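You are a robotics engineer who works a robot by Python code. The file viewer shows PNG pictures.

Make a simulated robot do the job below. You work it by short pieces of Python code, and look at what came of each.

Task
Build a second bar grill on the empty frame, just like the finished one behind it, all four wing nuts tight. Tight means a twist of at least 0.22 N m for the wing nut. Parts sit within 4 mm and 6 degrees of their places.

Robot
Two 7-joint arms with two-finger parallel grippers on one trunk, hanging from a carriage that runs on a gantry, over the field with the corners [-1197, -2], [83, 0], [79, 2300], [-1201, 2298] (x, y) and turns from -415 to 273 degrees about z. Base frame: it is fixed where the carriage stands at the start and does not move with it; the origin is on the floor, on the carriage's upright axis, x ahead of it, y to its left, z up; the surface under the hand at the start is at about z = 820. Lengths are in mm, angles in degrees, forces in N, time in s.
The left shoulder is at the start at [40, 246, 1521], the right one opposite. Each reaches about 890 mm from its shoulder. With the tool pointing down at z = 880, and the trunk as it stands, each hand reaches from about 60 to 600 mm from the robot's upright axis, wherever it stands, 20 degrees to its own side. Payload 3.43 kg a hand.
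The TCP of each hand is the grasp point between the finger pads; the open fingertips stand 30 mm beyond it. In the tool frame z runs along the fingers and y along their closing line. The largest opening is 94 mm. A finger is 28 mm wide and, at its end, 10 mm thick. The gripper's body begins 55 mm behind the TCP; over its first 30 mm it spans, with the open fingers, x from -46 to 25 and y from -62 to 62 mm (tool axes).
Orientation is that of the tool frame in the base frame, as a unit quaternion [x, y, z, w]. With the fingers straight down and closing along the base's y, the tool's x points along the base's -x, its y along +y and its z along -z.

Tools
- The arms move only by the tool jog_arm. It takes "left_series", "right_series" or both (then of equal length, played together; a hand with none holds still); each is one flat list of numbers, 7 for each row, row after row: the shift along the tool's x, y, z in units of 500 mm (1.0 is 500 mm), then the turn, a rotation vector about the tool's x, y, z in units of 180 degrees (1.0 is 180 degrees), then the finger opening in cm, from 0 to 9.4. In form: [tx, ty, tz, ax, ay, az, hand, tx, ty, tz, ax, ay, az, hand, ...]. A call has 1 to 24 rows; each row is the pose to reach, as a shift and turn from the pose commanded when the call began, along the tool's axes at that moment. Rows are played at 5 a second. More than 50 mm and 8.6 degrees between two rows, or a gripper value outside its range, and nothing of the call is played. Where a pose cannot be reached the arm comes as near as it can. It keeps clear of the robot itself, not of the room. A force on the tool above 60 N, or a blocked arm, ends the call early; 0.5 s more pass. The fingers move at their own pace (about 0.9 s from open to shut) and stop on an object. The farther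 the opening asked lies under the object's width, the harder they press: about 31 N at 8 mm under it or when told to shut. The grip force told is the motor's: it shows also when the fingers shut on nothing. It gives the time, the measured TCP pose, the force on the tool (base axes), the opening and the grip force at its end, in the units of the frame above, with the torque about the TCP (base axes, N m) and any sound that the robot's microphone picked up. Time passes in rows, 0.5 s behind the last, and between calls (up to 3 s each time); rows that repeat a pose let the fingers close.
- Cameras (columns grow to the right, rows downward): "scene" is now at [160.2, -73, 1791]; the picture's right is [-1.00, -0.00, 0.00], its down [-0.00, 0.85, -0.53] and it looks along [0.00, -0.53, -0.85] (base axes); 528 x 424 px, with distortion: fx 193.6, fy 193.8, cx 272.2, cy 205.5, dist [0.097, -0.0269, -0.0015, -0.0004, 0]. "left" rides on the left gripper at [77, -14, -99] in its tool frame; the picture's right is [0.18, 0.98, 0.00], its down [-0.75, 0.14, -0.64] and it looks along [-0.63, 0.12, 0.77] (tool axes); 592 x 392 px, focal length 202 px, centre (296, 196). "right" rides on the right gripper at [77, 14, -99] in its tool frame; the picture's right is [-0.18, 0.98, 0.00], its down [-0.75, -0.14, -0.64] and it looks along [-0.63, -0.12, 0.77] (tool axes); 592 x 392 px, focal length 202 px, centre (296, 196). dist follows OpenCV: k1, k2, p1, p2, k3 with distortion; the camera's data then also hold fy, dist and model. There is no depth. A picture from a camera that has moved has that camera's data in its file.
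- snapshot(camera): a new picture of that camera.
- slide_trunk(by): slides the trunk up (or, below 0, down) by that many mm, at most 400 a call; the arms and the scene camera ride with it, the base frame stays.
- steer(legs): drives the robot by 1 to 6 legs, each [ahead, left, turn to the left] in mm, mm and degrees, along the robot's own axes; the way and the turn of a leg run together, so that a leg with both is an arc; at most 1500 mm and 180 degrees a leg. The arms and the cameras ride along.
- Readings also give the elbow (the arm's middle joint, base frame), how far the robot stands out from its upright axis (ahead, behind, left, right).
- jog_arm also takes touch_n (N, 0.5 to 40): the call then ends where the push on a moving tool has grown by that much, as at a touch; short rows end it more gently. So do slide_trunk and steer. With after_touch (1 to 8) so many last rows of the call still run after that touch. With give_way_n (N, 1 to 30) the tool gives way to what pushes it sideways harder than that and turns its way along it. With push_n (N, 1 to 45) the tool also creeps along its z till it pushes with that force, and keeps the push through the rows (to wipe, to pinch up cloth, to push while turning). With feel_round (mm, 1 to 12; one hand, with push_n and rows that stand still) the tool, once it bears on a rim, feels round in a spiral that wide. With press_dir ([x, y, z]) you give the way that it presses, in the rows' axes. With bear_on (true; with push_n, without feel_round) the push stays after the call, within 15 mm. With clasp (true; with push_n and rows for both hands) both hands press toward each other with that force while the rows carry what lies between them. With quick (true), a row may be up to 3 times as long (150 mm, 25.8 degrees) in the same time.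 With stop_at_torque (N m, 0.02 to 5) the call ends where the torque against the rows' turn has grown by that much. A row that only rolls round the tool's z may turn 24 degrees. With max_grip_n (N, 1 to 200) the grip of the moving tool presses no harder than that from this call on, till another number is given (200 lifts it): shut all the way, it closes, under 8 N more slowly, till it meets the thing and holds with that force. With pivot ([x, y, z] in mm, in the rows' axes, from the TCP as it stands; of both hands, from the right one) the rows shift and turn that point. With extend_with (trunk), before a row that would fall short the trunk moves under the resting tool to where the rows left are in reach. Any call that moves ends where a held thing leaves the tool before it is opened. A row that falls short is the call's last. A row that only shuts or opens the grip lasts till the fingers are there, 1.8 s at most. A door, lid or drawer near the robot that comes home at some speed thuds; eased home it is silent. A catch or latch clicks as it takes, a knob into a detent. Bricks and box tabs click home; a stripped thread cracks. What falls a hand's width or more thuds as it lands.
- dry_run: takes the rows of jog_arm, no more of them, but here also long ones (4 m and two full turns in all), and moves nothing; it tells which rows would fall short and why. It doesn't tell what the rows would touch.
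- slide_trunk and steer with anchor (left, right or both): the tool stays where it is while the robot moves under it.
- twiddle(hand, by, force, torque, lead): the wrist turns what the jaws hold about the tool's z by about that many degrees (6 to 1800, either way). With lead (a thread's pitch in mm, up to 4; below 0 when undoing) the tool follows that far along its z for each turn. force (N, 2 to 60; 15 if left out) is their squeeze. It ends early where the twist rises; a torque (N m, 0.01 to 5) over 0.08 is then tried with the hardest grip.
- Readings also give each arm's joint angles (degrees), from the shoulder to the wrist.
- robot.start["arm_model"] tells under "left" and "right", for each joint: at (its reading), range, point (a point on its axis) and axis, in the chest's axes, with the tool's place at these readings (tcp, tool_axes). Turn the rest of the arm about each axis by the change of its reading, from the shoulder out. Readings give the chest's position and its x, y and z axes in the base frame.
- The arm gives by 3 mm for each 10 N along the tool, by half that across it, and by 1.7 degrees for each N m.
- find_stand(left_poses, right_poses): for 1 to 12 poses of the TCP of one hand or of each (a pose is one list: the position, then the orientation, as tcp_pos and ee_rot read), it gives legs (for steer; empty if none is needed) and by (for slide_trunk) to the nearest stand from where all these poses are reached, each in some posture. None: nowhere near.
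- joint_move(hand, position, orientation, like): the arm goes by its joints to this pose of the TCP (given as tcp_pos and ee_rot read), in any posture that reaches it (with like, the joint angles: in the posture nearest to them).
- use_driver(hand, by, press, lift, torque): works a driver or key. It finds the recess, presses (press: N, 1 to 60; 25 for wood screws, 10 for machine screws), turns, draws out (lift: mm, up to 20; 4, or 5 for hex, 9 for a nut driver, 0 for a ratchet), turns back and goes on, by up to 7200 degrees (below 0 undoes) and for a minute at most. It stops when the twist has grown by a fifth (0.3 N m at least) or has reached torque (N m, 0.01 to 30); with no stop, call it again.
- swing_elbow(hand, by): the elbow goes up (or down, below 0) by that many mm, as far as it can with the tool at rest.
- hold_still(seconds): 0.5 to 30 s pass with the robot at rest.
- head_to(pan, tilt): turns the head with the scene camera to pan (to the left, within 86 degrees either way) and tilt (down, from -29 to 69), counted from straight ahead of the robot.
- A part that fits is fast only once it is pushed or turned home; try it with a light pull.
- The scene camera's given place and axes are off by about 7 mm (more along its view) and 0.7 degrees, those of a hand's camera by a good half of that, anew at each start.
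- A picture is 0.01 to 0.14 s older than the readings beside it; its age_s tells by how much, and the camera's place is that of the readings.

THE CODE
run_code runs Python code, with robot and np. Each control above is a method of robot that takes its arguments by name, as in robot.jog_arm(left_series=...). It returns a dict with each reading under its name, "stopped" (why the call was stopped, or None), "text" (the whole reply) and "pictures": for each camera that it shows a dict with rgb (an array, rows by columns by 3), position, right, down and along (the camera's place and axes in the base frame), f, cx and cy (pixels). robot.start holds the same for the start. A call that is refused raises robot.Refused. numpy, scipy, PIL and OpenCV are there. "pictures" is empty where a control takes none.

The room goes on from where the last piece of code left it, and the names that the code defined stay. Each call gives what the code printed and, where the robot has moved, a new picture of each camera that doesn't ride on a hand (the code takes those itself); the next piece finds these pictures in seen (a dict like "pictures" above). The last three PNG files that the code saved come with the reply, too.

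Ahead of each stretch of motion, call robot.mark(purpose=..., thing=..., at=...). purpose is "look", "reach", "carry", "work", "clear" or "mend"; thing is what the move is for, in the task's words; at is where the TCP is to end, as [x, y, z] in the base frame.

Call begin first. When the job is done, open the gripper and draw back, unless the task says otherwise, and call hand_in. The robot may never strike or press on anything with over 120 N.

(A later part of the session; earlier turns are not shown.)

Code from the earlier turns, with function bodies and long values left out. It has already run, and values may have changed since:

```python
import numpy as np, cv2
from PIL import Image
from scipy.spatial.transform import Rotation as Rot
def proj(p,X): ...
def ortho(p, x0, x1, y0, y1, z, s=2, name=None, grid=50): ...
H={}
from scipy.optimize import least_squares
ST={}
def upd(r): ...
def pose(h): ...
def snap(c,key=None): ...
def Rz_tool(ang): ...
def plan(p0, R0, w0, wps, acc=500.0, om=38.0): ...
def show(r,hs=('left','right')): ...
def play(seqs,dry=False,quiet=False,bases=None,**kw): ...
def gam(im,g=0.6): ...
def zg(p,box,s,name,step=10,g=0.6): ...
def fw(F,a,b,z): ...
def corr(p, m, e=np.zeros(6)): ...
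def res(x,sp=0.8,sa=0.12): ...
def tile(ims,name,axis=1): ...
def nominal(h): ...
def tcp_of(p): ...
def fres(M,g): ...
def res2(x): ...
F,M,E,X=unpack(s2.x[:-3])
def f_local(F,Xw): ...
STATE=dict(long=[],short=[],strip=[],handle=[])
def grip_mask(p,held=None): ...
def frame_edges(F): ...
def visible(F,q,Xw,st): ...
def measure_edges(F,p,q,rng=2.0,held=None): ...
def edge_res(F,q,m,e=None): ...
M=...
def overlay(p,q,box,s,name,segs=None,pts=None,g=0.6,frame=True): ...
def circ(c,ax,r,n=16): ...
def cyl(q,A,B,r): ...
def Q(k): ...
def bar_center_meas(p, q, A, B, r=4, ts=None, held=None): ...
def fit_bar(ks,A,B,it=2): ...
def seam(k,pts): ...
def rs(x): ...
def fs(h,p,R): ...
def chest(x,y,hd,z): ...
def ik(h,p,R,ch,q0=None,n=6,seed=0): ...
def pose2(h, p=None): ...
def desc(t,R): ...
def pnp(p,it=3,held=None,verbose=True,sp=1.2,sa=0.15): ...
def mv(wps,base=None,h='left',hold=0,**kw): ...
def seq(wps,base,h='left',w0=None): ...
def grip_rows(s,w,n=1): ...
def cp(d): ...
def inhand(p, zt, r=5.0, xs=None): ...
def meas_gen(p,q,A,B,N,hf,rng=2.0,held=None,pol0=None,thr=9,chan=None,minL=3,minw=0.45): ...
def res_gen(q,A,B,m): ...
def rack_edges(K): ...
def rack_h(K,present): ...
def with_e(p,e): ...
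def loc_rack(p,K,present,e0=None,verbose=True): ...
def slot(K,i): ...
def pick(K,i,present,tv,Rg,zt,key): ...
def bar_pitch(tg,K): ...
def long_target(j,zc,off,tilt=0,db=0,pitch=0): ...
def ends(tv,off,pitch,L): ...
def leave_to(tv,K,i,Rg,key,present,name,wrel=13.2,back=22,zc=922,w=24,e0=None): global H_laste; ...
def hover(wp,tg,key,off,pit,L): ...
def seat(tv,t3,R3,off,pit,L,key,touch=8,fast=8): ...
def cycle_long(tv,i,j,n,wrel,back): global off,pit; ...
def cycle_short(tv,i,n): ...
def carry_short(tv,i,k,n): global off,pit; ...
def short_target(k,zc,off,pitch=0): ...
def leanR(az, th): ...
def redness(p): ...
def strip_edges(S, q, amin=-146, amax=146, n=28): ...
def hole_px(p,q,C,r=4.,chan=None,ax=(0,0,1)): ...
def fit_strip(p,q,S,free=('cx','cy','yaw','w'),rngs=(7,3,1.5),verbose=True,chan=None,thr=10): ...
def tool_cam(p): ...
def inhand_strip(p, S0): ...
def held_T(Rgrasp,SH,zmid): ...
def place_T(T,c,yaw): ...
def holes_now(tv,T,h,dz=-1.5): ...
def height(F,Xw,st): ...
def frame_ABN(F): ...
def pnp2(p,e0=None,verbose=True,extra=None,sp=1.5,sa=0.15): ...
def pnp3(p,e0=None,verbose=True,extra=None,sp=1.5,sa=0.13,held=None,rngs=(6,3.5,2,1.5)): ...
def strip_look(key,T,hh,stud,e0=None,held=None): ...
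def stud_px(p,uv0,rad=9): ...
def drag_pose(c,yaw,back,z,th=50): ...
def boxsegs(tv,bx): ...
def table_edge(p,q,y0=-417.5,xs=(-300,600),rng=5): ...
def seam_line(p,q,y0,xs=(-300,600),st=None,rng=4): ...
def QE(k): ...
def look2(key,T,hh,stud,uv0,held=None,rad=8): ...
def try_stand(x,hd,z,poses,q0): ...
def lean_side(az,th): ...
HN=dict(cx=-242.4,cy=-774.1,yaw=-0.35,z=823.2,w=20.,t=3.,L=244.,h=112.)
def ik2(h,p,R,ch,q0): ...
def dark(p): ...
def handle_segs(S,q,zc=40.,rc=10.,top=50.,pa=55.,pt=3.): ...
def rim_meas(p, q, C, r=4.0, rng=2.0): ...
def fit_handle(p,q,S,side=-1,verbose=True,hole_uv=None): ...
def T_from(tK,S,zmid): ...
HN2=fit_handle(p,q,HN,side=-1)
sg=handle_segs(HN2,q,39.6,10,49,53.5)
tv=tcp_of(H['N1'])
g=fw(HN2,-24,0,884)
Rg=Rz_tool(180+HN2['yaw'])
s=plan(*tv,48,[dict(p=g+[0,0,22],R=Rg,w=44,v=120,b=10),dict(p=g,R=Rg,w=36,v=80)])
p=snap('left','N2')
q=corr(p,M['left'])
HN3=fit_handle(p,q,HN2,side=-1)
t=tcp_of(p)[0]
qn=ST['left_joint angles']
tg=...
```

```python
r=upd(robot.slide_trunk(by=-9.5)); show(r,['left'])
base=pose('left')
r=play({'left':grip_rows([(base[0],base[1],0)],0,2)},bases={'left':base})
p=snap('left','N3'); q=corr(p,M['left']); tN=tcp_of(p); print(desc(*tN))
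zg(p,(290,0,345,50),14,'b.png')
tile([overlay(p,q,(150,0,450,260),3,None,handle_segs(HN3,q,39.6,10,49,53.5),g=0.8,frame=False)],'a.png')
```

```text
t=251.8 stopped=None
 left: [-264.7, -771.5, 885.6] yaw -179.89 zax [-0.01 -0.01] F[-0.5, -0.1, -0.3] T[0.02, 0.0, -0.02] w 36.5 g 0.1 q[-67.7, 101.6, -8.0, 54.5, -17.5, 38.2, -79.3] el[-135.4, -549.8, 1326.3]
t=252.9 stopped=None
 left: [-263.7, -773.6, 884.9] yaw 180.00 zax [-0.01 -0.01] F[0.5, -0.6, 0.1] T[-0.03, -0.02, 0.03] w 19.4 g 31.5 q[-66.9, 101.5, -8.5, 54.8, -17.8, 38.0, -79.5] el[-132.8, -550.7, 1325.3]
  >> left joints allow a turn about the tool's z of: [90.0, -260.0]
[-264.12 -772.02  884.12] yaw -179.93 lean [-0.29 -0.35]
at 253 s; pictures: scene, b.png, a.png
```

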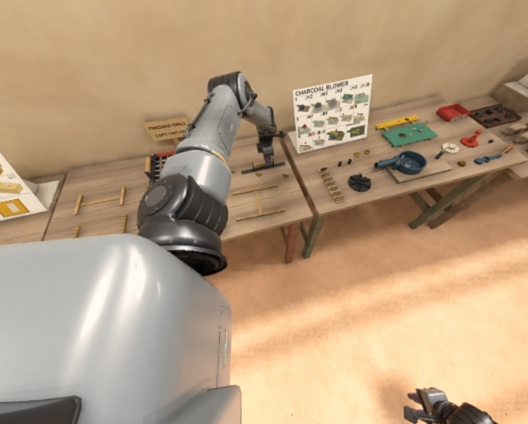

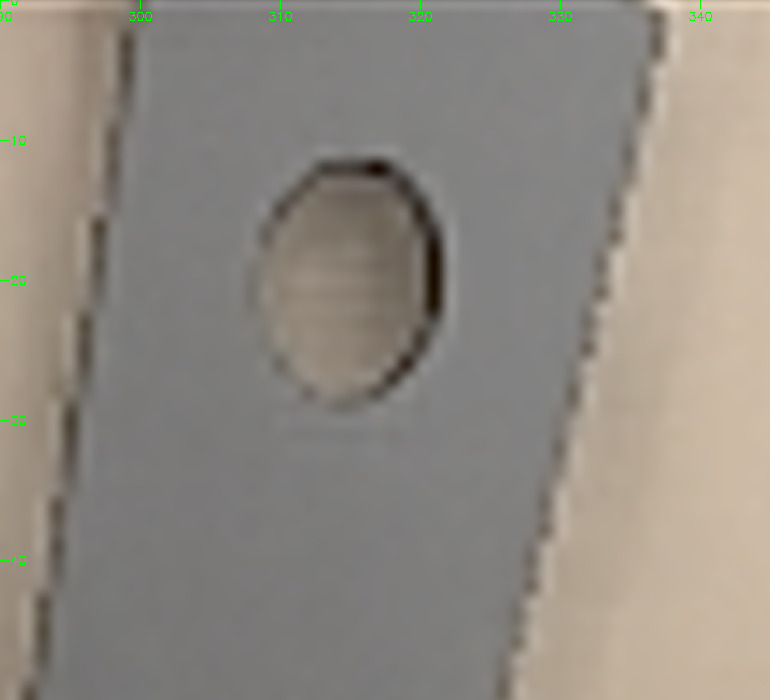

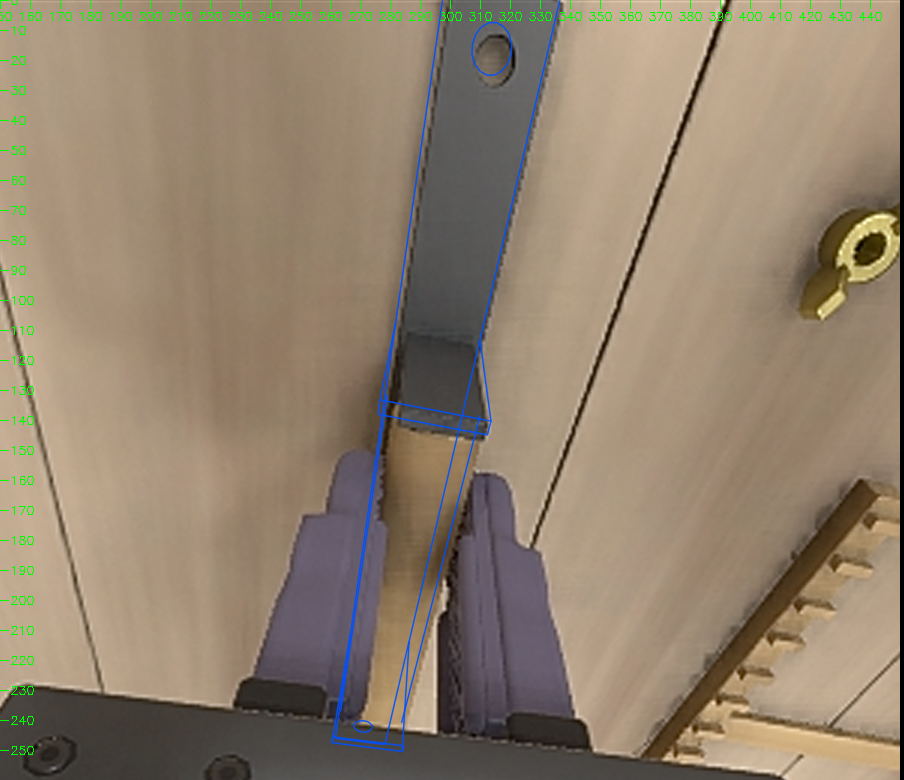

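```python
HN4=fit_handle(p,q,HN3,side=-1,hole_uv=np.array([315.0,20.2]))
TN=T_from(tN,HN4,821.7); print(TN[0],TN[1].as_euler('xyz',degrees=True))
tP,RP=place_T(TN,fw(F,-135,0,884),270+F['yaw']); print(desc(tP,RP))
base=pose2('left',p)
W=[dict(p=base[0]+[0,0,60],R=base[1],v=160,b=35),dict(p=[-170,-720,990],R=Rz_tool(205),v=220,b=60),dict(p=tP+[-15,-5,45],R=RP,v=200,b=25),dict(p=tP,R=RP,v=80)]
s=seq(W,base); print(len(s))
# lowest clearance of handle ends on the way
for P,R,w in s:
    e=[P+R.apply(TN[0]+TN[1].apply([a,0,-1.5])) for a in(123,-123)]; print(np.round(e[0]),np.round(e[1]))
mv(W,base=base,dry=True)
```

```text
handle 15 mad 0.04 [-241.46 -773.17   -0.25   22.19] sd [0.12 0.29 0.18 0.11] hole [-353.46 -772.67  823.2 ]
[-22.97  -0.79  62.31] [179.65  -0.29   0.33]
[  36.74 -591.78  946.42] yaw -89.56 lean [ 0.36 -0.29]
19
[-364. -773.  830.] [-118. -775.  829.]
[-364. -773.  856.] [-118. -774.  856.]
[-353. -770.  881.] [-107. -764.  881.]
[-329. -770.  897.] [ -86. -733.  897.]
[-299. -767.  909.] [ -63. -699.  910.]
[-267. -762.  918.] [ -41. -666.  920.]
[-239. -760.  923.] [ -27. -636.  924.]
[-211. -757.  926.] [ -16. -608.  927.]
[-182. -753.  926.] [  -7. -580.  927.]
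[-151. -748.  926.] [   1. -554.  927.]
[-119. -741.  926.] [   7. -530.  927.]
[ -87. -734.  927.] [  12. -508.  927.]
[ -54. -724.  927.] [  15. -488.  927.]
[ -20. -713.  927.] [  19. -470.  927.]
[   9. -703.  925.] [  20. -457.  925.]
[  23. -698.  918.] [  23. -452.  918.]
[  30. -695.  905.] [  30. -449.  905.]
[  35. -693.  891.] [  35. -447.  891.]
[  38. -692.  882.] [  37. -446.  882.]
every row is in reach
at 253 s; pictures: scene
```

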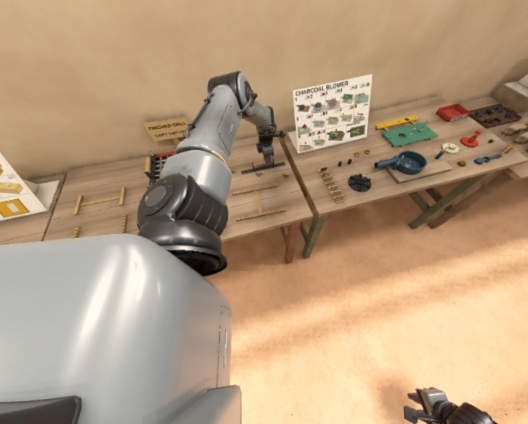

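```python
robot.mark(purpose='carry',thing='handle',at=list(tP-[0,0,25]))
r=mv(W,base=base); CMD=[tP,RP]
p=snap('left','N4'); q=corr(p,M['left']); print(desc(*tcp_of(p)))
print(proj(q,fw(F,-135,-112,876)))
tile([overlay(p,q,(0,0,592,392),2,None,None,g=0.7)],'a.png'); zg(p,(290,0,345,50),14,'b.png')
```

```text
t=257.2 stopped=None
 left: [37.1, -590.0, 948.7] yaw -89.84 zax [ 0.01 -0.  ] F[-0.2, 1.3, -2.0] T[-0.07, -0.01, 0.01] w 19.4 g 31.2 q[18.3, 126.6, -116.3, 119.7, 2.7, 4.7, -5.0] el[10.5, -528.5, 1496.7]
  >> left joints allow a turn about the tool's z of: [180.0, -190.0]
[  36.18 -591.68  947.15] yaw -89.88 lean [ 0.54 -0.08]
[312.7   19.51]
at 257 s; pictures: scene, a.png, b.png
```

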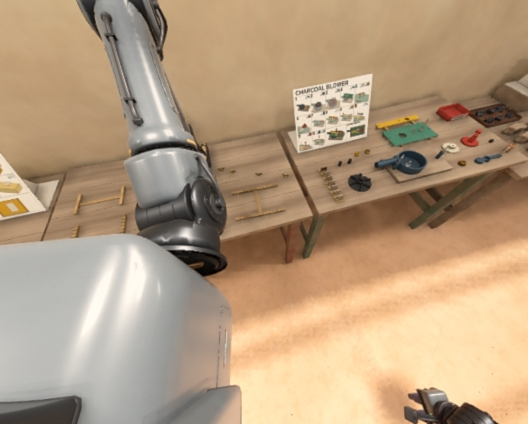

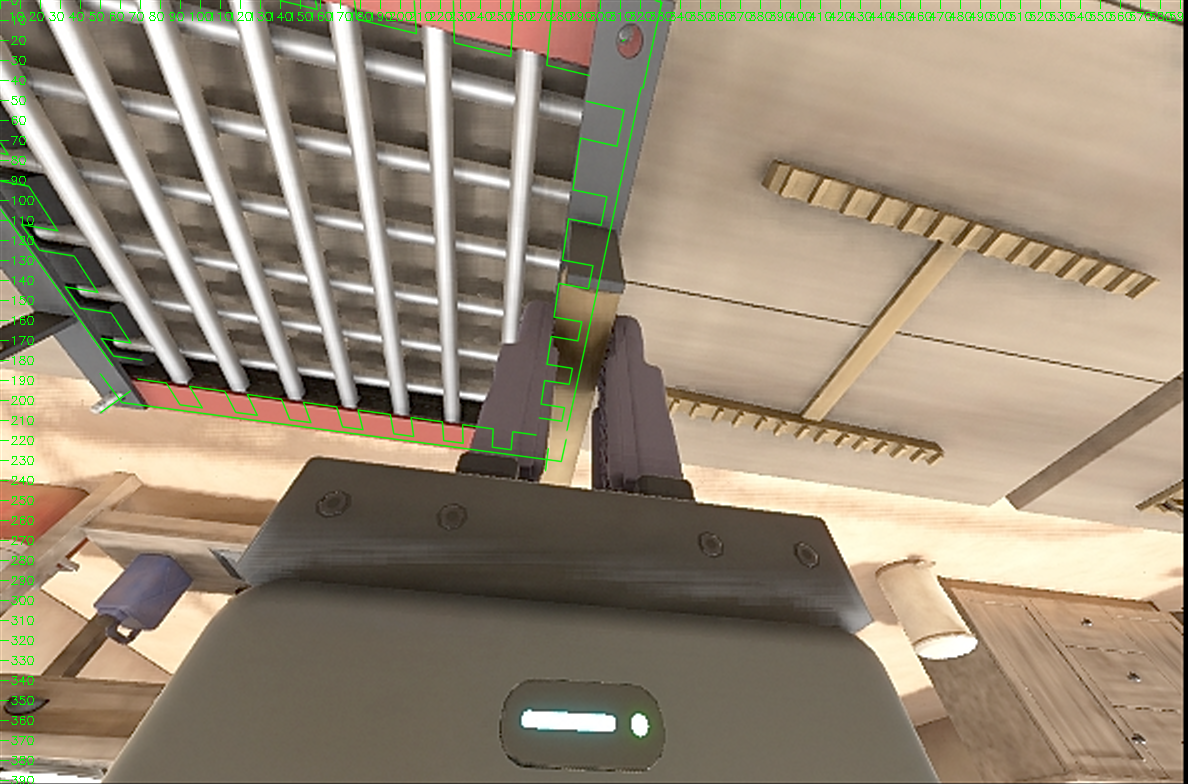

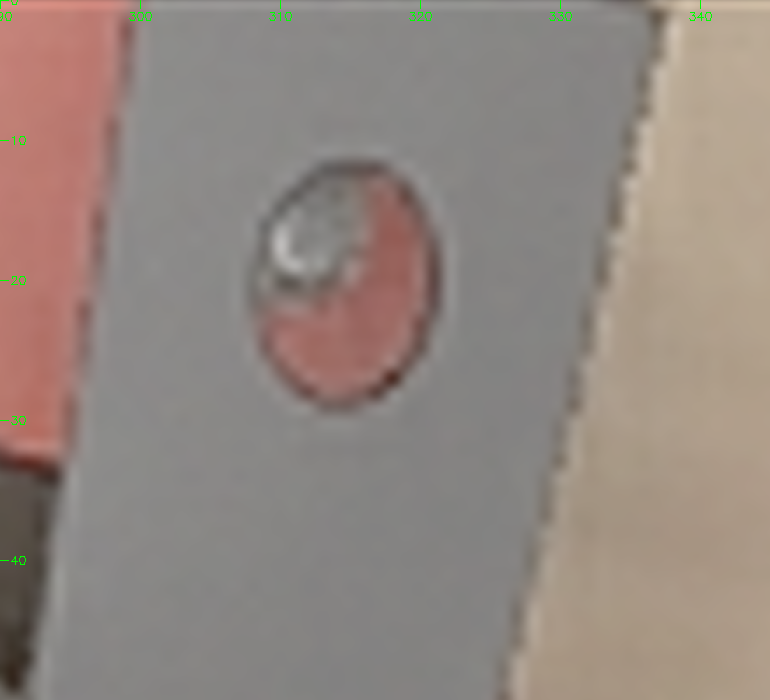

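```python
p['held']=[((-146,104),(-12,12),(58,66)),((-80,38),(-12,12),(10,62))]; p['st']=cp(STATE)
ex=[(fw(F,-134.8,-111.93,876),np.array([312.5,15.6]))]
tv=pnp3(p,extra=ex,rngs=(4,3,2,1.5)); print(desc(*tv)); print(holes_now(tv,TN,112))
q=corr(p,M['left'],p['e']); print('seam',seam_line(p,q,-574,rng=3),'edge',table_edge(p,q,-419.5,rng=3))
sg=circ(fw(F,-134.8,-111.93,876),[0,0,1],2.2)+circ(fw(F,134.8,111.93,876),[0,0,1],2.2)
for s in(1,-1):
    c=tv[0]+tv[1].apply(TN[0]+TN[1].apply([s*112,0,1.5])); sg+=circ(c,[0,0,1],4)
tile([overlay(p,q,(0,0,592,260),2,None,sg,g=0.8)],'a.png')
tile([overlay(p,q,(290,0,345,50),10,None,sg,g=0.8,frame=False),overlay(p,q,(20,160,100,220),8,None,sg,g=0.8)],'b.png')
```

```text
pnp3 [0, 0, 0] edges, mad nan px e [-0.35  1.74 -0.05  0.04  0.01 -0.  ] sd [0.42 0.4  1.5  0.13]
[  35.82 -589.87  947.16] yaw -89.89 lean [ 0.53 -0.05]
[[-136.23 -109.82  882.86]
 [-134.96  114.17  883.82]]
seam (141, np.float64(-574.31), np.float64(0.015), np.float64(-300.0), np.float64(-4.0), np.float64(0.2)) edge (4, np.float64(-422.34), np.float64(0.323), np.float64(382.0), np.float64(426.0), np.float64(0.2))
at 257 s; pictures: a.png, b.png
```

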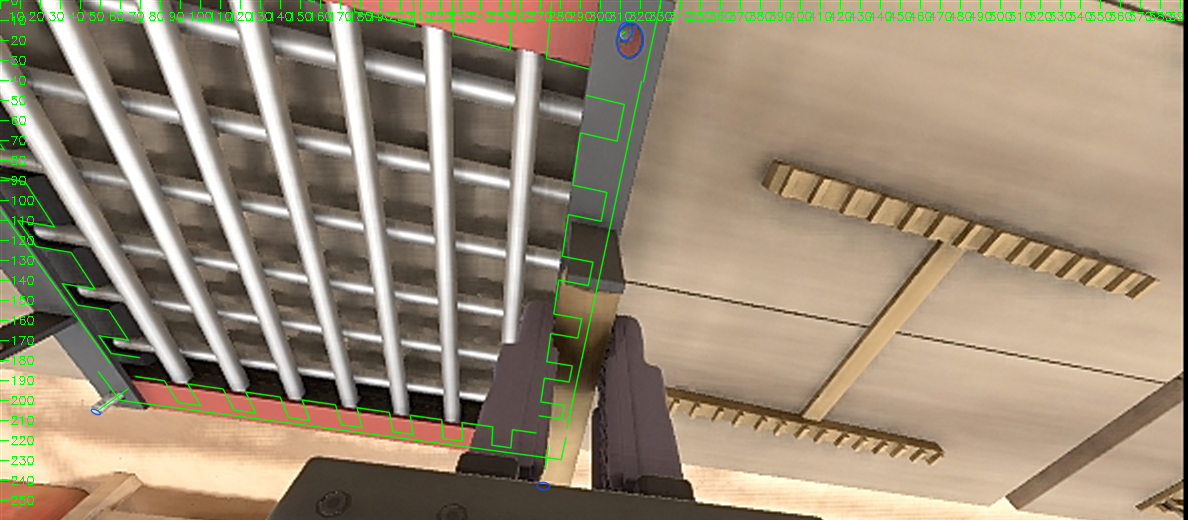

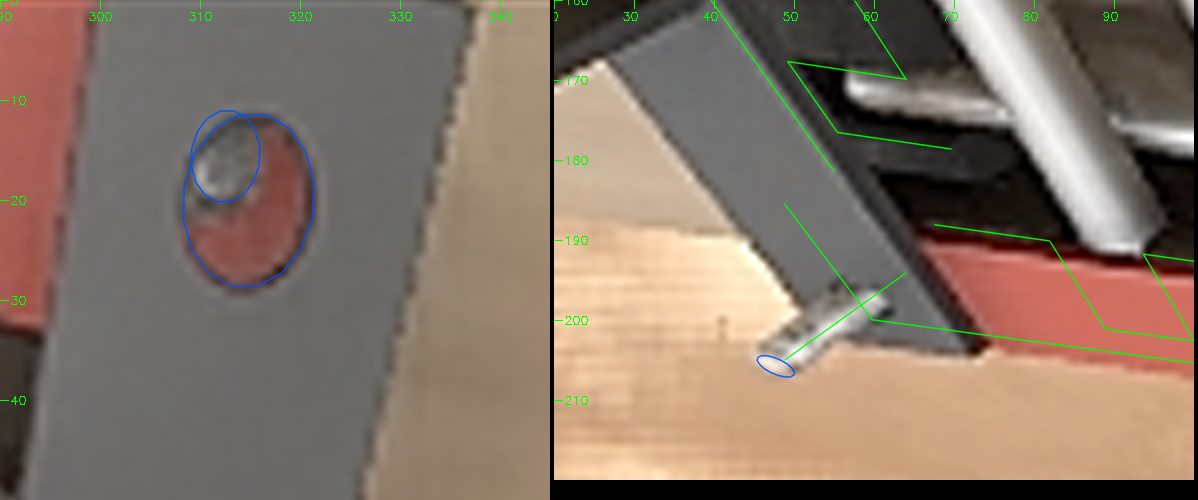

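```python
t0,R0=CMD; R1=Rot.from_euler('z',0.15,degrees=True)*R0; t1=t0+[1.0,-1.9,-4.5]
r=mv([dict(p=t1,R=R1,v=15)],base=(t0,R0),touch_n=4); CMD=[t1,R1]
p=snap('left','N5'); zg(p,(290,0,345,50),14,'b.png'); print(desc(*tcp_of(p)))
```

```text
t=257.9 stopped=None
 left: [38.3, -594.1, 944.4] yaw -89.35 zax [ 0.01 -0.  ] F[-0.4, 0.2, -2.5] T[-0.06, 0.0, -0.02] w 19.4 g 31.5 q[18.7, 125.8, -116.9, 118.9, 2.9, 4.6, -4.5] el[11.6, -531.9, 1489.1]
  >> left joints allow a turn about the tool's z of: [180.0, -190.0]
[  35.81 -593.77  942.71] yaw -89.39 lean [ 0.59 -0.18]
at 258 s; pictures: scene, b.png
```

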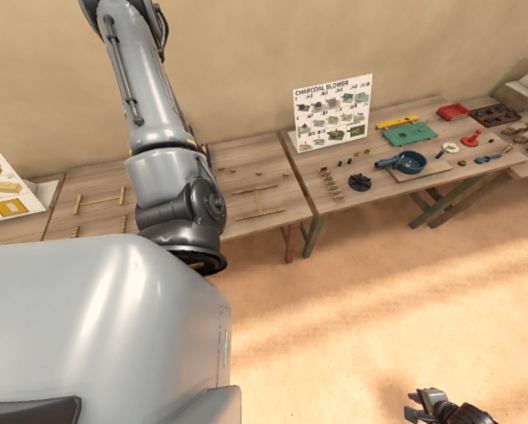

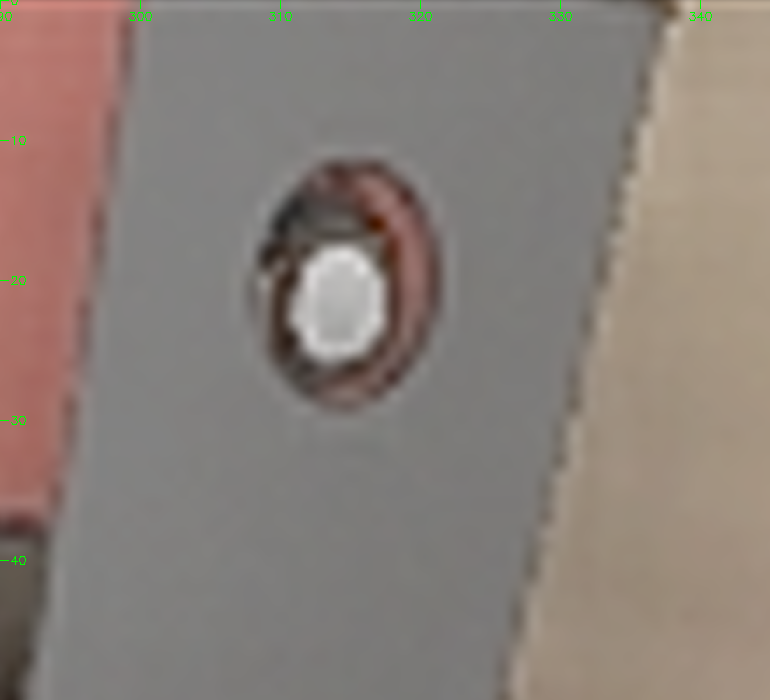

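```python
p['held']=H['N4']['held']; p['st']=cp(STATE)
uv,ar=stud_px(p,(314.2,21.6),6.5); print(uv,ar)
tv=pnp3(p,extra=[(fw(F,-134.8,-111.93,876),uv)],rngs=(3,2,1.5)); print(desc(*tv)); print(holes_now(tv,TN,112))
q=corr(p,M['left'],p['e']); print('seam',seam_line(p,q,-574,rng=3))
print(proj(q,fw(F,134.8,111.93,876)))
# in-hand yaw from the edges of the handle's base in this picture
Sh=dict(HN4); c=tv[0]+tv[1].apply(TN[0]); Sh.update(cx=c[0],cy=c[1],z=c[2]+1.0,yaw=90.3)
Sh2=fit_handle(p,q,Sh,side=-1,hole_uv=np.array([314.8,20.3])); print(f_local(F,fw(Sh2,112,0,0)),f_local(F,fw(Sh2,-112,0,0)))
tile([overlay(p,q,(0,0,592,260),2,None,handle_segs(Sh2,q,39.6,10,49,53.5),g=0.8)],'a.png')
```

```text
[314.17  20.86] 15.354010695187176
  pnp3 [0, 0, 0] edges, mad nan px e [ 0.57  1.58 -0.07  0.03 -0.01 -0.  ] sd [0.42 0.39 1.5  0.13]
[  36.41 -592.12  942.68] yaw -89.40 lean [ 0.6  -0.14]
[[-134.8  -112.18  878.54]
 [-135.45  111.82  879.1 ]]
seam (140, np.float64(-573.79), np.float64(0.071), np.float64(-300.0), np.float64(-4.0), np.float64(0.19))
[ 43.69 208.25]
  handle 11 mad 0.04 [  37.4  -569.24   90.43   22.18] sd [0.32 0.12 0.19 0.14] hole [  38.23 -681.24  881.32]
(np.float64(-135.9602491551576), np.float64(111.87118658186664)) (np.float64(-134.739008009514), np.float64(-112.12548430871645))
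at 258 s; pictures: a.png
```

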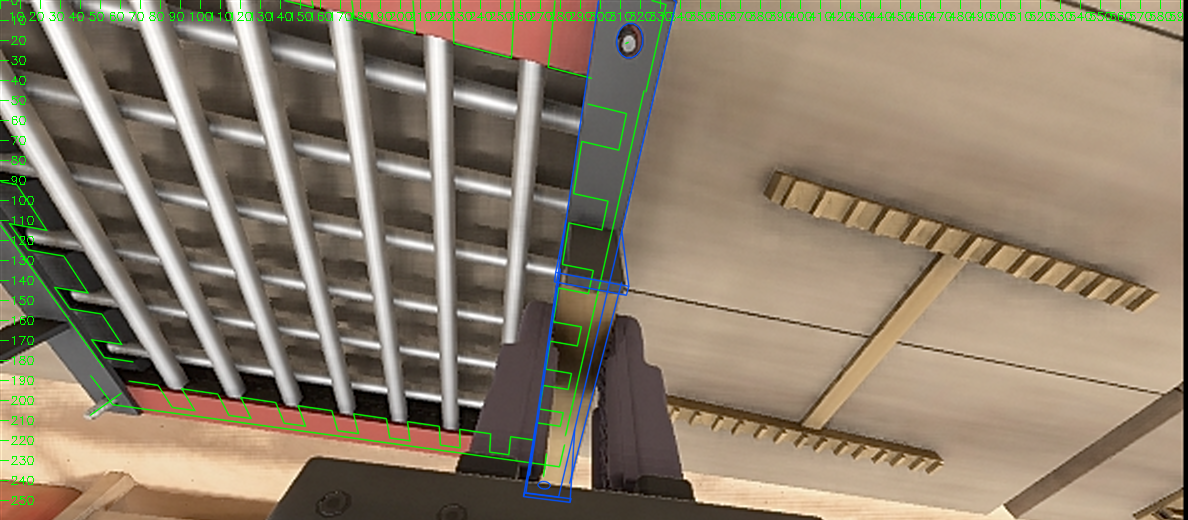

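```python
t0,R0=CMD; t1=t0+[0.4,0,-8.]
r=mv([dict(p=t0+[0.4,0,-1.5],R=R0,v=10),dict(p=t1,R=R0,v=10)],base=(t0,R0),touch_n=3); CMD=[t1,R0]
p=snap('left','N6'); zg(p,(290,0,345,50),14,'b.png'); print(desc(*tcp_of(p)))
```

```text
t=259.3 stopped=None
 left: [37.5, -594.5, 935.2] yaw -89.35 zax [ 0.01 -0.  ] F[0.3, -0.2, -2.1] T[-0.06, 0.03, -0.04] w 19.4 g 30.6 q[19.3, 124.3, -117.7, 118.0, 3.5, 4.0, -4.4] el[11.1, -538.1, 1484.1]
  >> left joints allow a turn about the tool's z of: [180.0, -190.0]
[  37.23 -594.21  934.47] yaw -89.47 lean [ 0.55 -0.21]
at 259 s; pictures: scene, b.png
```

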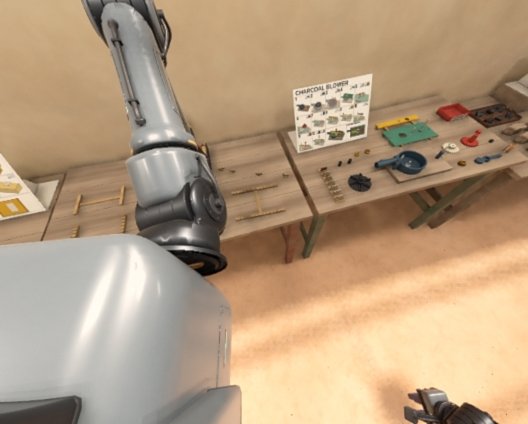

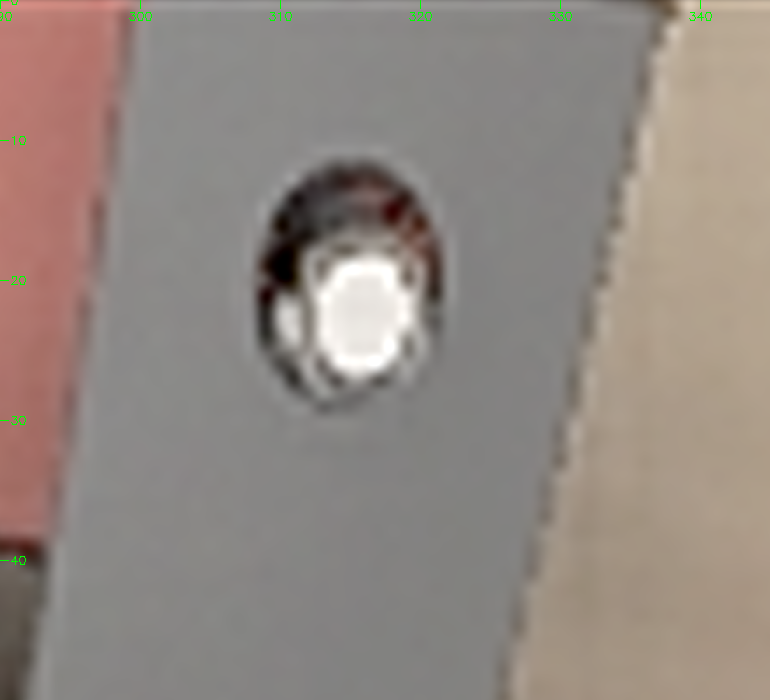

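```python
t0,R0=CMD
r=mv([dict(p=t0+[0,0.3,-10],R=R0,v=25),dict(p=t0+[0,0.3,-17.],R=R0,v=9)],base=(t0,R0),touch_n=6)
p=snap('left','N7'); zg(p,(290,0,345,50),14,'b.png'); print(desc(*tcp_of(p)))
Image.fromarray(cv2.resize(gam(p['rgb'],0.6),None,fx=2,fy=2,interpolation=cv2.INTER_CUBIC)).save('a.png')
```

```text
t=261.2 stopped=stopped in row 7 (left hand): the force on the tool changed by as much as was asked; the commanded pose now lies on the row's line, as far along as the tool got
 left: [38.2, -593.5, 922.9] yaw -89.35 zax [ 0.01 -0.  ] F[-0.6, 0.0, -2.8] T[-0.07, 0.03, 0.01] w 19.4 g 30.9 q[20.0, 122.1, -118.6, 116.8, 4.1, 3.0, -4.0] el[5.9, -545.8, 1472.0]
  >> left joints allow a turn about the tool's z of: [180.0, -190.0] | stopped in row 7 (left hand): the force on the tool changed by as much as was asked; the commanded pose now lies on the row's line, as far along as the tool got
[  36.91 -594.17  922.55] yaw -89.38 lean [ 0.6  -0.29]
at 261 s; pictures: scene, b.png, a.png
```

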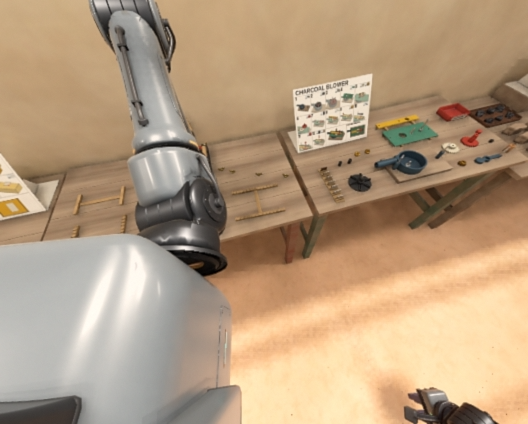

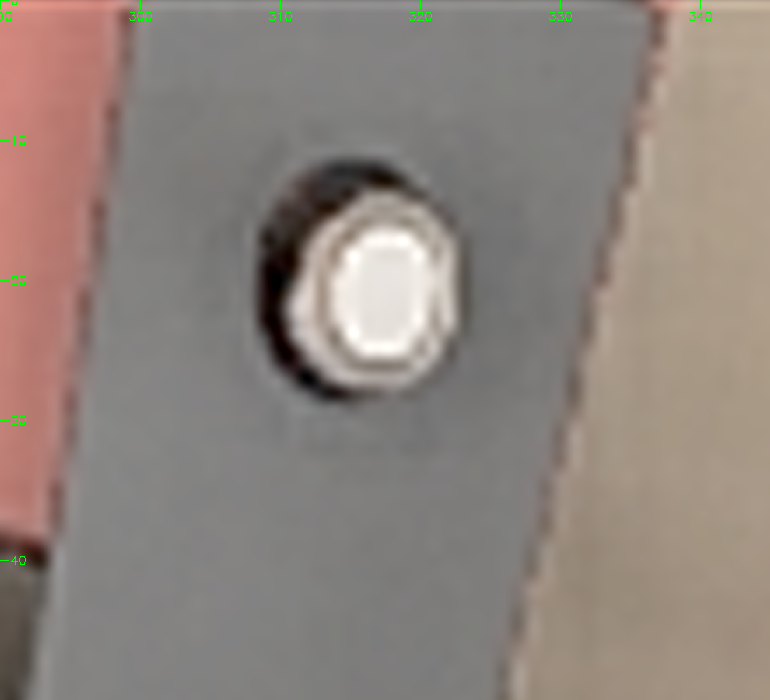

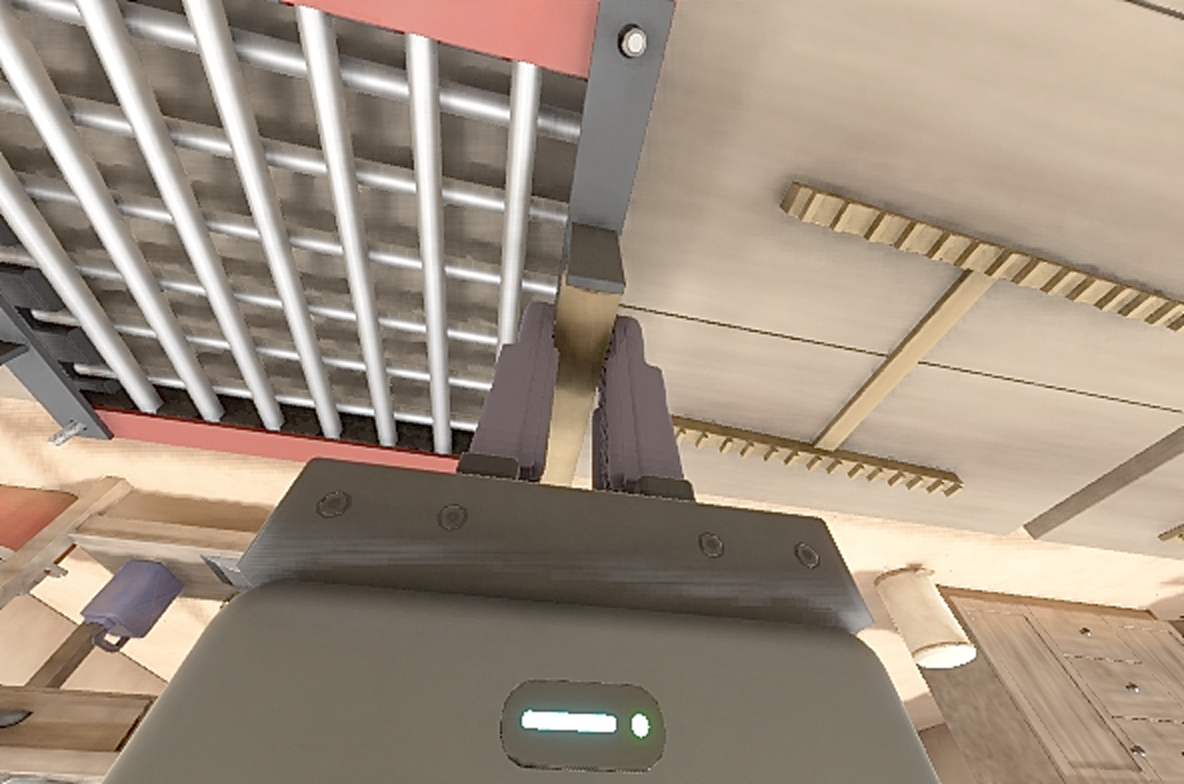

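```python
STATE['handle'].append(-1)
NUT0={'n0':(-341,-680),'n1':(-211,-732),'n2':(-79,-792),'n3':(-23,-824)}
for n,(x,y) in NUT0.items():
    L=[]
    for k,p in H.items():
        if p.get('cam') not in('left','right'): continue
        try: q=corr(p,M[p['cam']])
        except Exception as e: continue
        X=np.array([x,y,830.]); d=(X-q['position'])@q['along']
        if d<40: continue
        u,v=proj(q,X)
        if 12<u<580 and 12<v<215+ (u-150)*0.12*(150<u<440)+ (150 if (u<100 or u>470) else 0): L.append((round(np.linalg.norm(X-q['position'])),k,round(u),round(v)))
    print(n,sorted(L)[:8])
tile([zg(H['N3'],(412,55,472,115),9,None),zg(H['N2'],(405,55,465,115),9,None)],'a.png')
```

```text
n0 [(186, 'N3', 445, 78), (195, 'N2', 439, 76), (230, 'N1', 414, 71), (321, 'M4', 112, 51), (409, 'R3', 215, 198), (429, 'R2', 280, 206), (435, 'R4', 148, 212), (566, 'R1', 328, 234)]
n1 [(214, 'N3', 319, 206), (221, 'N2', 320, 200), (237, 'K1', 548, 207), (254, 'N1', 318, 181), (383, 'M4', 132, 161), (389, 'R4', 230, 222), (400, 'R3', 288, 208), (459, 'R2', 343, 214)]
n2 [(443, 'R3', 356, 220), (533, 'R2', 401, 225), (540, 'L2', 162, 210), (603, 'L1', 232, 204), (711, 'R1', 421, 247)]
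n3 [(397, 'P7', 338, 234), (403, 'P6', 332, 227), (479, 'R3', 382, 226), (577, 'R2', 424, 231), (618, 'L1', 251, 214)]
at 261 s; pictures: a.png
```

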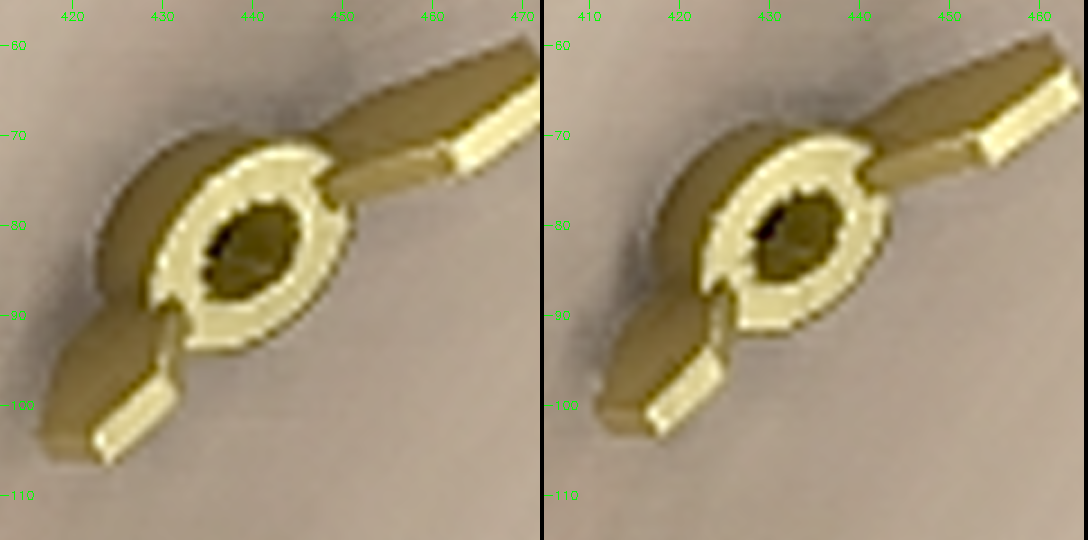

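```python
NM=dict(rh=7.,hh=10.,rb=3.2,wt=3.0,poly=[(5,10),(11,20),(16.5,20),(18.5,14),(12,4),(7,1)])
def nut_segs(c,yaw,q=None,N=None,R=None):
    N=N or NM; c=np.array(c,float); R=R or Rot.from_euler('z',yaw,degrees=True); f=lambda a,b,z: c+R.apply([a,b,z]); ax=R.apply([0,0,1])
    sg=circ(f(0,0,N['hh']),ax,N['rh'])+circ(f(0,0,N['hh']),ax,N['rb'])+circ(c,ax,N.get('r0',N['rh']))
    P=N['poly']
    for s in(1,-1):
        for t in(1,-1):
            sg+=[(f(s*P[i][0],t*N['wt']/2,P[i][1]),f(s*P[i+1][0],t*N['wt']/2,P[i+1][1])) for i in range(len(P)-1)]
        sg+=[(f(s*r,N['wt']/2,z),f(s*r,-N['wt']/2,z)) for r,z in P[:4]]
    return sg
obs={'N1':dict(h=(410.4,72),Ai=(426.5,63.3),Ao=(433.3,57.7),Bi=(403.2,83.3),Bo=(397.6,89.7)),
     'N2':dict(h=(433,81.3),Ai=(454.3,71.8),Ao=(463.5,63.7),Bi=(424.3,95),Bo=(417,102.3)),
     'N3':dict(h=(439.8,82.9),Ai=(462,73.3),Bi=(430,97.5),Bo=(423,105))}
def f(x,hh):
    o=[]
    for i,(k,ob) in enumerate(obs.items()):
        q=corr(H[k],M['left']); c=np.array([x[4+2*i],x[5+2*i],820.2]); d=np.array([np.cos(np.radians(x[0])),np.sin(np.radians(x[0])),0])
        P=dict(h=c+[0,0,hh],Ai=c+d*x[1]+[0,0,x[3]],Ao=c+d*x[2]+[0,0,x[3]],Bi=c-d*x[1]+[0,0,x[3]],Bo=c-d*x[2]+[0,0,x[3]])
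        for n,uv in ob.items(): o+=list(proj(q,P[n])-uv)
    return np.array(o)
s=least_squares(f,[140,11,16.5,20]+[-341,-680]*3,args=(10.,)); print(s.x.round(2),np.abs(s.fun).max())
x=s.x; NM['poly'][1]=(x[1],x[3]); NM['poly'][2]=(x[2],x[3])
ims=[]
for i,k in ((1,'N2'),(0,'N1')):
    q=corr(H[k],M['left']); c=[x[4+2*i],x[5+2*i],820.2]; u,v=proj(q,np.array(c)+[0,0,10]).astype(int)
    ims.append(overlay(H[k],q,(u-28,v-28,u+35,v+28),9,None,nut_segs(c,x[0]),frame=False))
tile(ims,'a.png')
```

```text
[ 148.33    9.96   15.76   17.87 -339.78 -682.48 -337.17 -682.3  -337.76 -681.72] 0.7038828270465274
at 261 s; pictures: a.png
```

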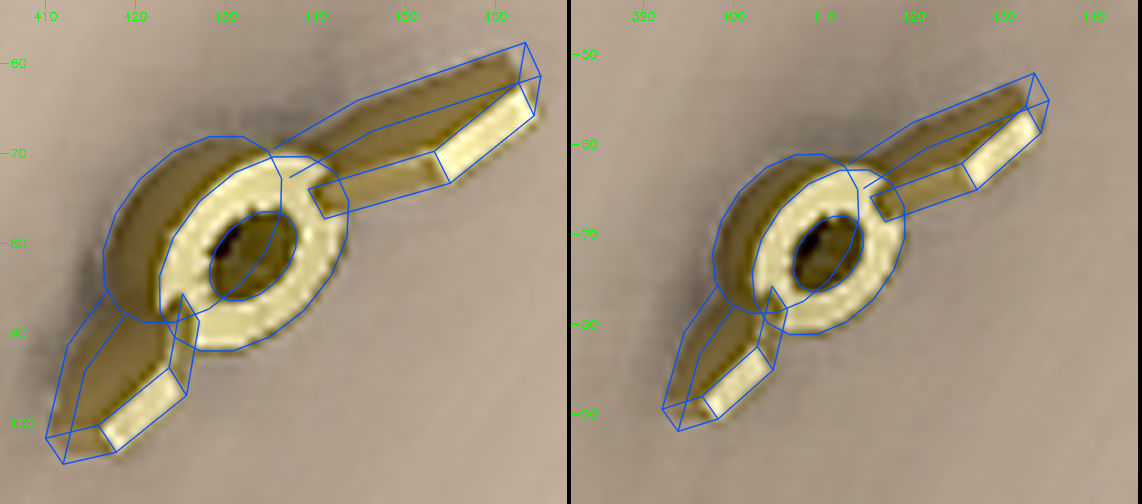

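```python
NM.update(hh=9.2,poly=[(5.3,9.2),(10,17.1),(15.8,17.1),(17.3,13),(12,4),(7,1)])
for n in('n1','n2','n3'):
    x,y=NUT0[n]; L=[]
    for k,p in H.items():
        if p.get('cam') not in('left','right'): continue
        q=corr(p,M[p['cam']]); X=np.array([x,y,830.]); d=(X-q['position'])@q['along']
        if d<40: continue
        u,v=proj(q,X)
        if 5<u<587 and 5<v<387:
            try: gm=grip_mask(p,p.get('held'))[int(v),int(u)]
            except Exception: gm=False
            if not gm: L.append((round(d),k))
    L=sorted(L)[:5]; print(n,L)
    ims=[ortho(corr(H[k],M[H[k]['cam']]),x-35,x+35,y-35,y+35,833,3.3,None,grid=None) if False else None for d,k in L]
    globals()['L_'+n]=L
```

```text
n1 [(148, 'K1'), (295, 'M4'), (397, 'L2'), (399, 'R3')]
n2 [(381, 'M4'), (450, 'L2'), (574, 'L1')]
n3 [(314, 'P2'), (320, 'PS4'), (324, 'P1'), (332, 'PH4'), (337, 'P0')]
at 261 s; pictures: none, as the robot has not moved
```

```python
rowsI=[]
for n,ks in(('n1',['K1','M4','R3','N1']),('n2',['M4','R3','L2','N1']),('n3',['P2','PS4','P1','P7'])):
    x,y=NUT0[n]
    rowsI.append(tile([ortho(corr(H[k],M[H[k]['cam']]),x-35,x+35,y-35,y+35,835,4,None,grid=20) for k in ks],None))
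tile(rowsI,'a.png',axis=0)
print([k for k in H])
```

```text
['R0', 'S0', 'S1', 'L1', 'R1', 'L2', 'R2', 'L3', 'R3', 'S2', 'L4', 'R4', 'S3', 'L0', 'L5', 'L6', 'S4', 'G0', 'P0', 'P1', 'P2', 'V1', 'G1', 'P3', 'P4', 'P5', 'V2', 'G2', 'P6', 'P7', 'V4', 'G4', 'PH4', 'PS4', 'V5', 'G5', 'PH5', 'PS5', 'V6', 'G6', 'PH6', 'PS6', 'SV0', 'SG1', 'SH1', 'SS1', 'SV2', 'SG2', 'SH2', 'SS2', 'SV3', 'SG3', 'SH3', 'SS3', 'SV4', 'SG4', 'SH4', 'SS4', 'SV5', 'SG5', 'SH5', 'SS5', 'SS5b', 'SV6', 'SG6', 'SH6', 'SS6', 'SV7', 'SG7', 'SH7', 'SS7', 'M1', 'M2', 'N1', 'N2', 'N3', 'N4', 'N5', 'N6', 'N7', 'N8', 'D1', 'D2', 'D3', 'N9', 'N10', 'N11', 'N12', 'N13', 'N14', 'N15', 'N16', 'N17', 'N18', 'N19', 'M3', 'M4', 'K1', 'K2', 'K3', 'K4', 'K5', 'K6', 'K7']
at 261 s; pictures: a.png
```

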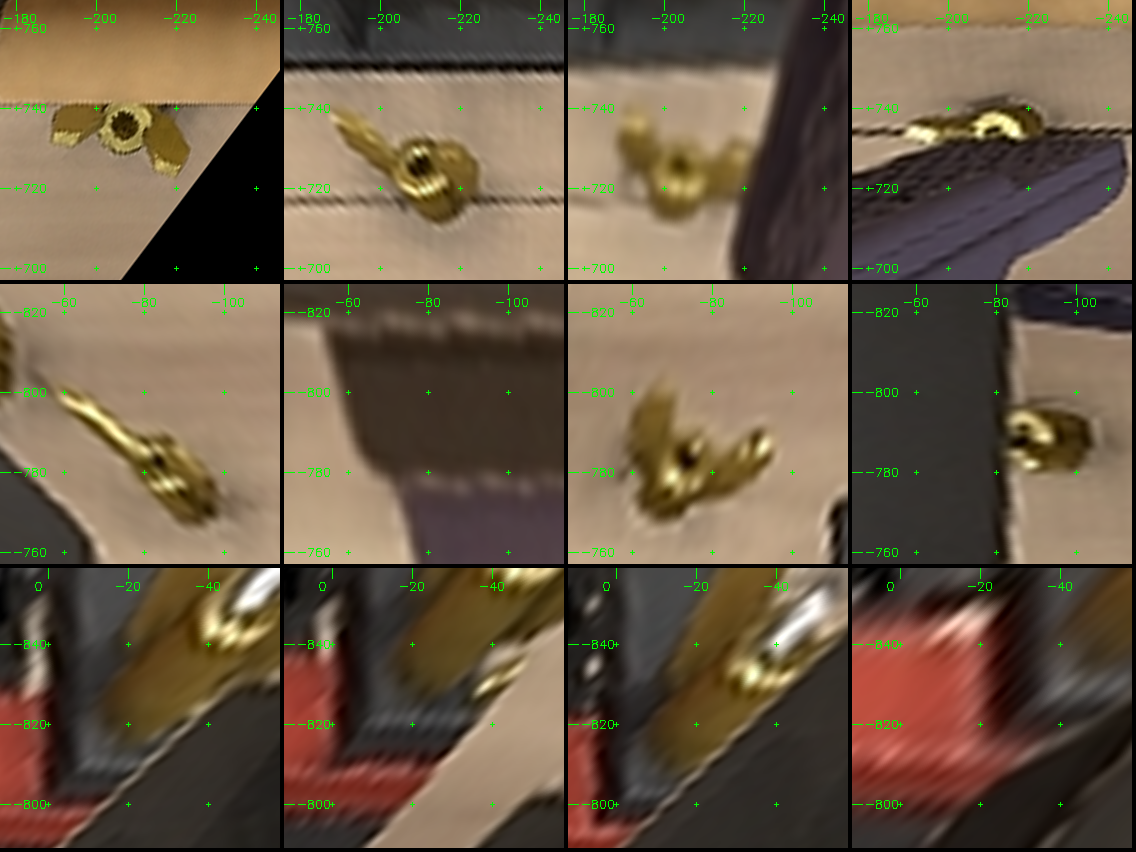

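```python
ks=['M4','L2','L1','R2','R3']
tile([tile([ortho(corr(H[k],M[H[k]['cam']]),-110,30,-870,-760,832,2.7,None,grid=20) for k in ks[:3]],None),tile([ortho(corr(H[k],M[H[k]['cam']]),-110,30,-870,-760,832,2.7,None,grid=20) for k in ['K1','K2','M3']],None)],'a.png',axis=0)
ps=snap('scene','S5'); zg(ps,(195,150,300,200),10,'b.png',g=0.9)
```

```text
at 261 s; pictures: a.png, b.png
```

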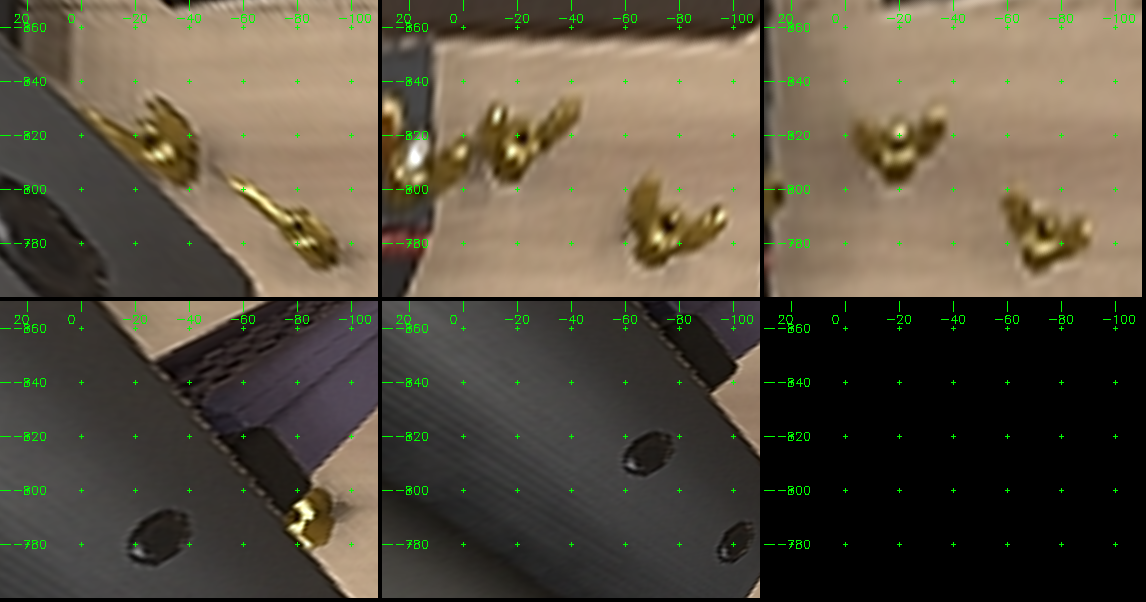

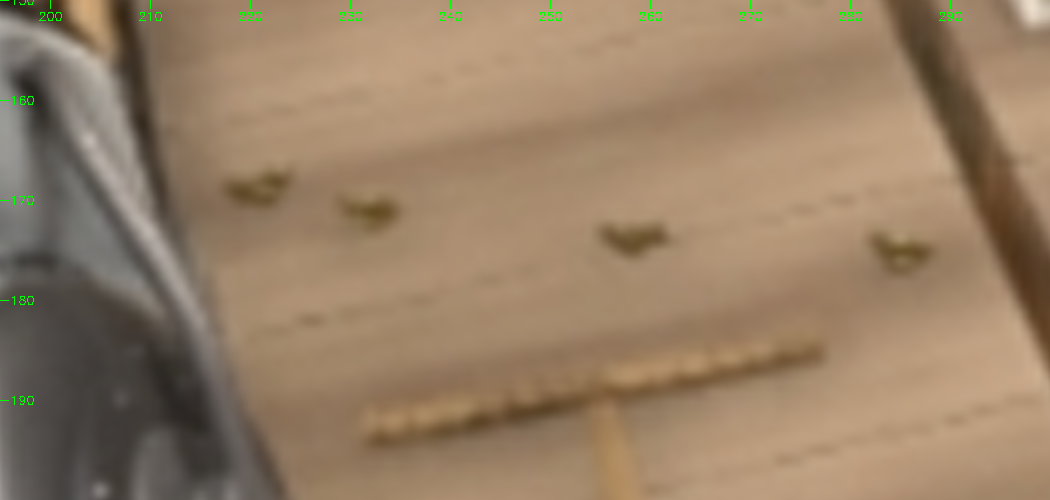

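```python
NUT={'n0':[-338.5,-682,148.3],'n1':[-208,-733,163],'n2':[-79,-786,150],'n3':[-23,-817,192]}
base=pose2('left'); t0,R0=base; print(ST['chest position'])
x,y,a=NUT['n2']; Rn=Rz_tool(a+180)
W=[dict(p=t0+[0,0,45],R=R0,w=42,v=160,b=20),dict(p=[x+25,y+50,965],R=Rz_tool(a+170),w=34,v=220,b=45),dict(p=[x,y,885],R=Rn,w=34,v=150),dict(p=[x,y,851],R=Rn,w=34,v=100)]
mv(W,base=base,dry=True)
for n,(x,y,a) in NUT.items():
    for da in(0,180):
        print(n,a+da); mv([dict(p=t0+[0,0,60]),dict(p=[x,y,965],R=Rz_tool(a+da)),dict(p=[x,y,851])],base=base,dry=True)
```

```text
[74.9, 1.4, 1329.7]
every row is in reach
n0 148.3
every row is in reach
n0 328.3
every row is in reach
n1 163
every row is in reach
n1 343
every row is in reach
n2 150
every row is in reach
n2 330
every row is in reach
n3 192
every row is in reach
n3 372
every row is in reach
at 261 s; pictures: scene
```

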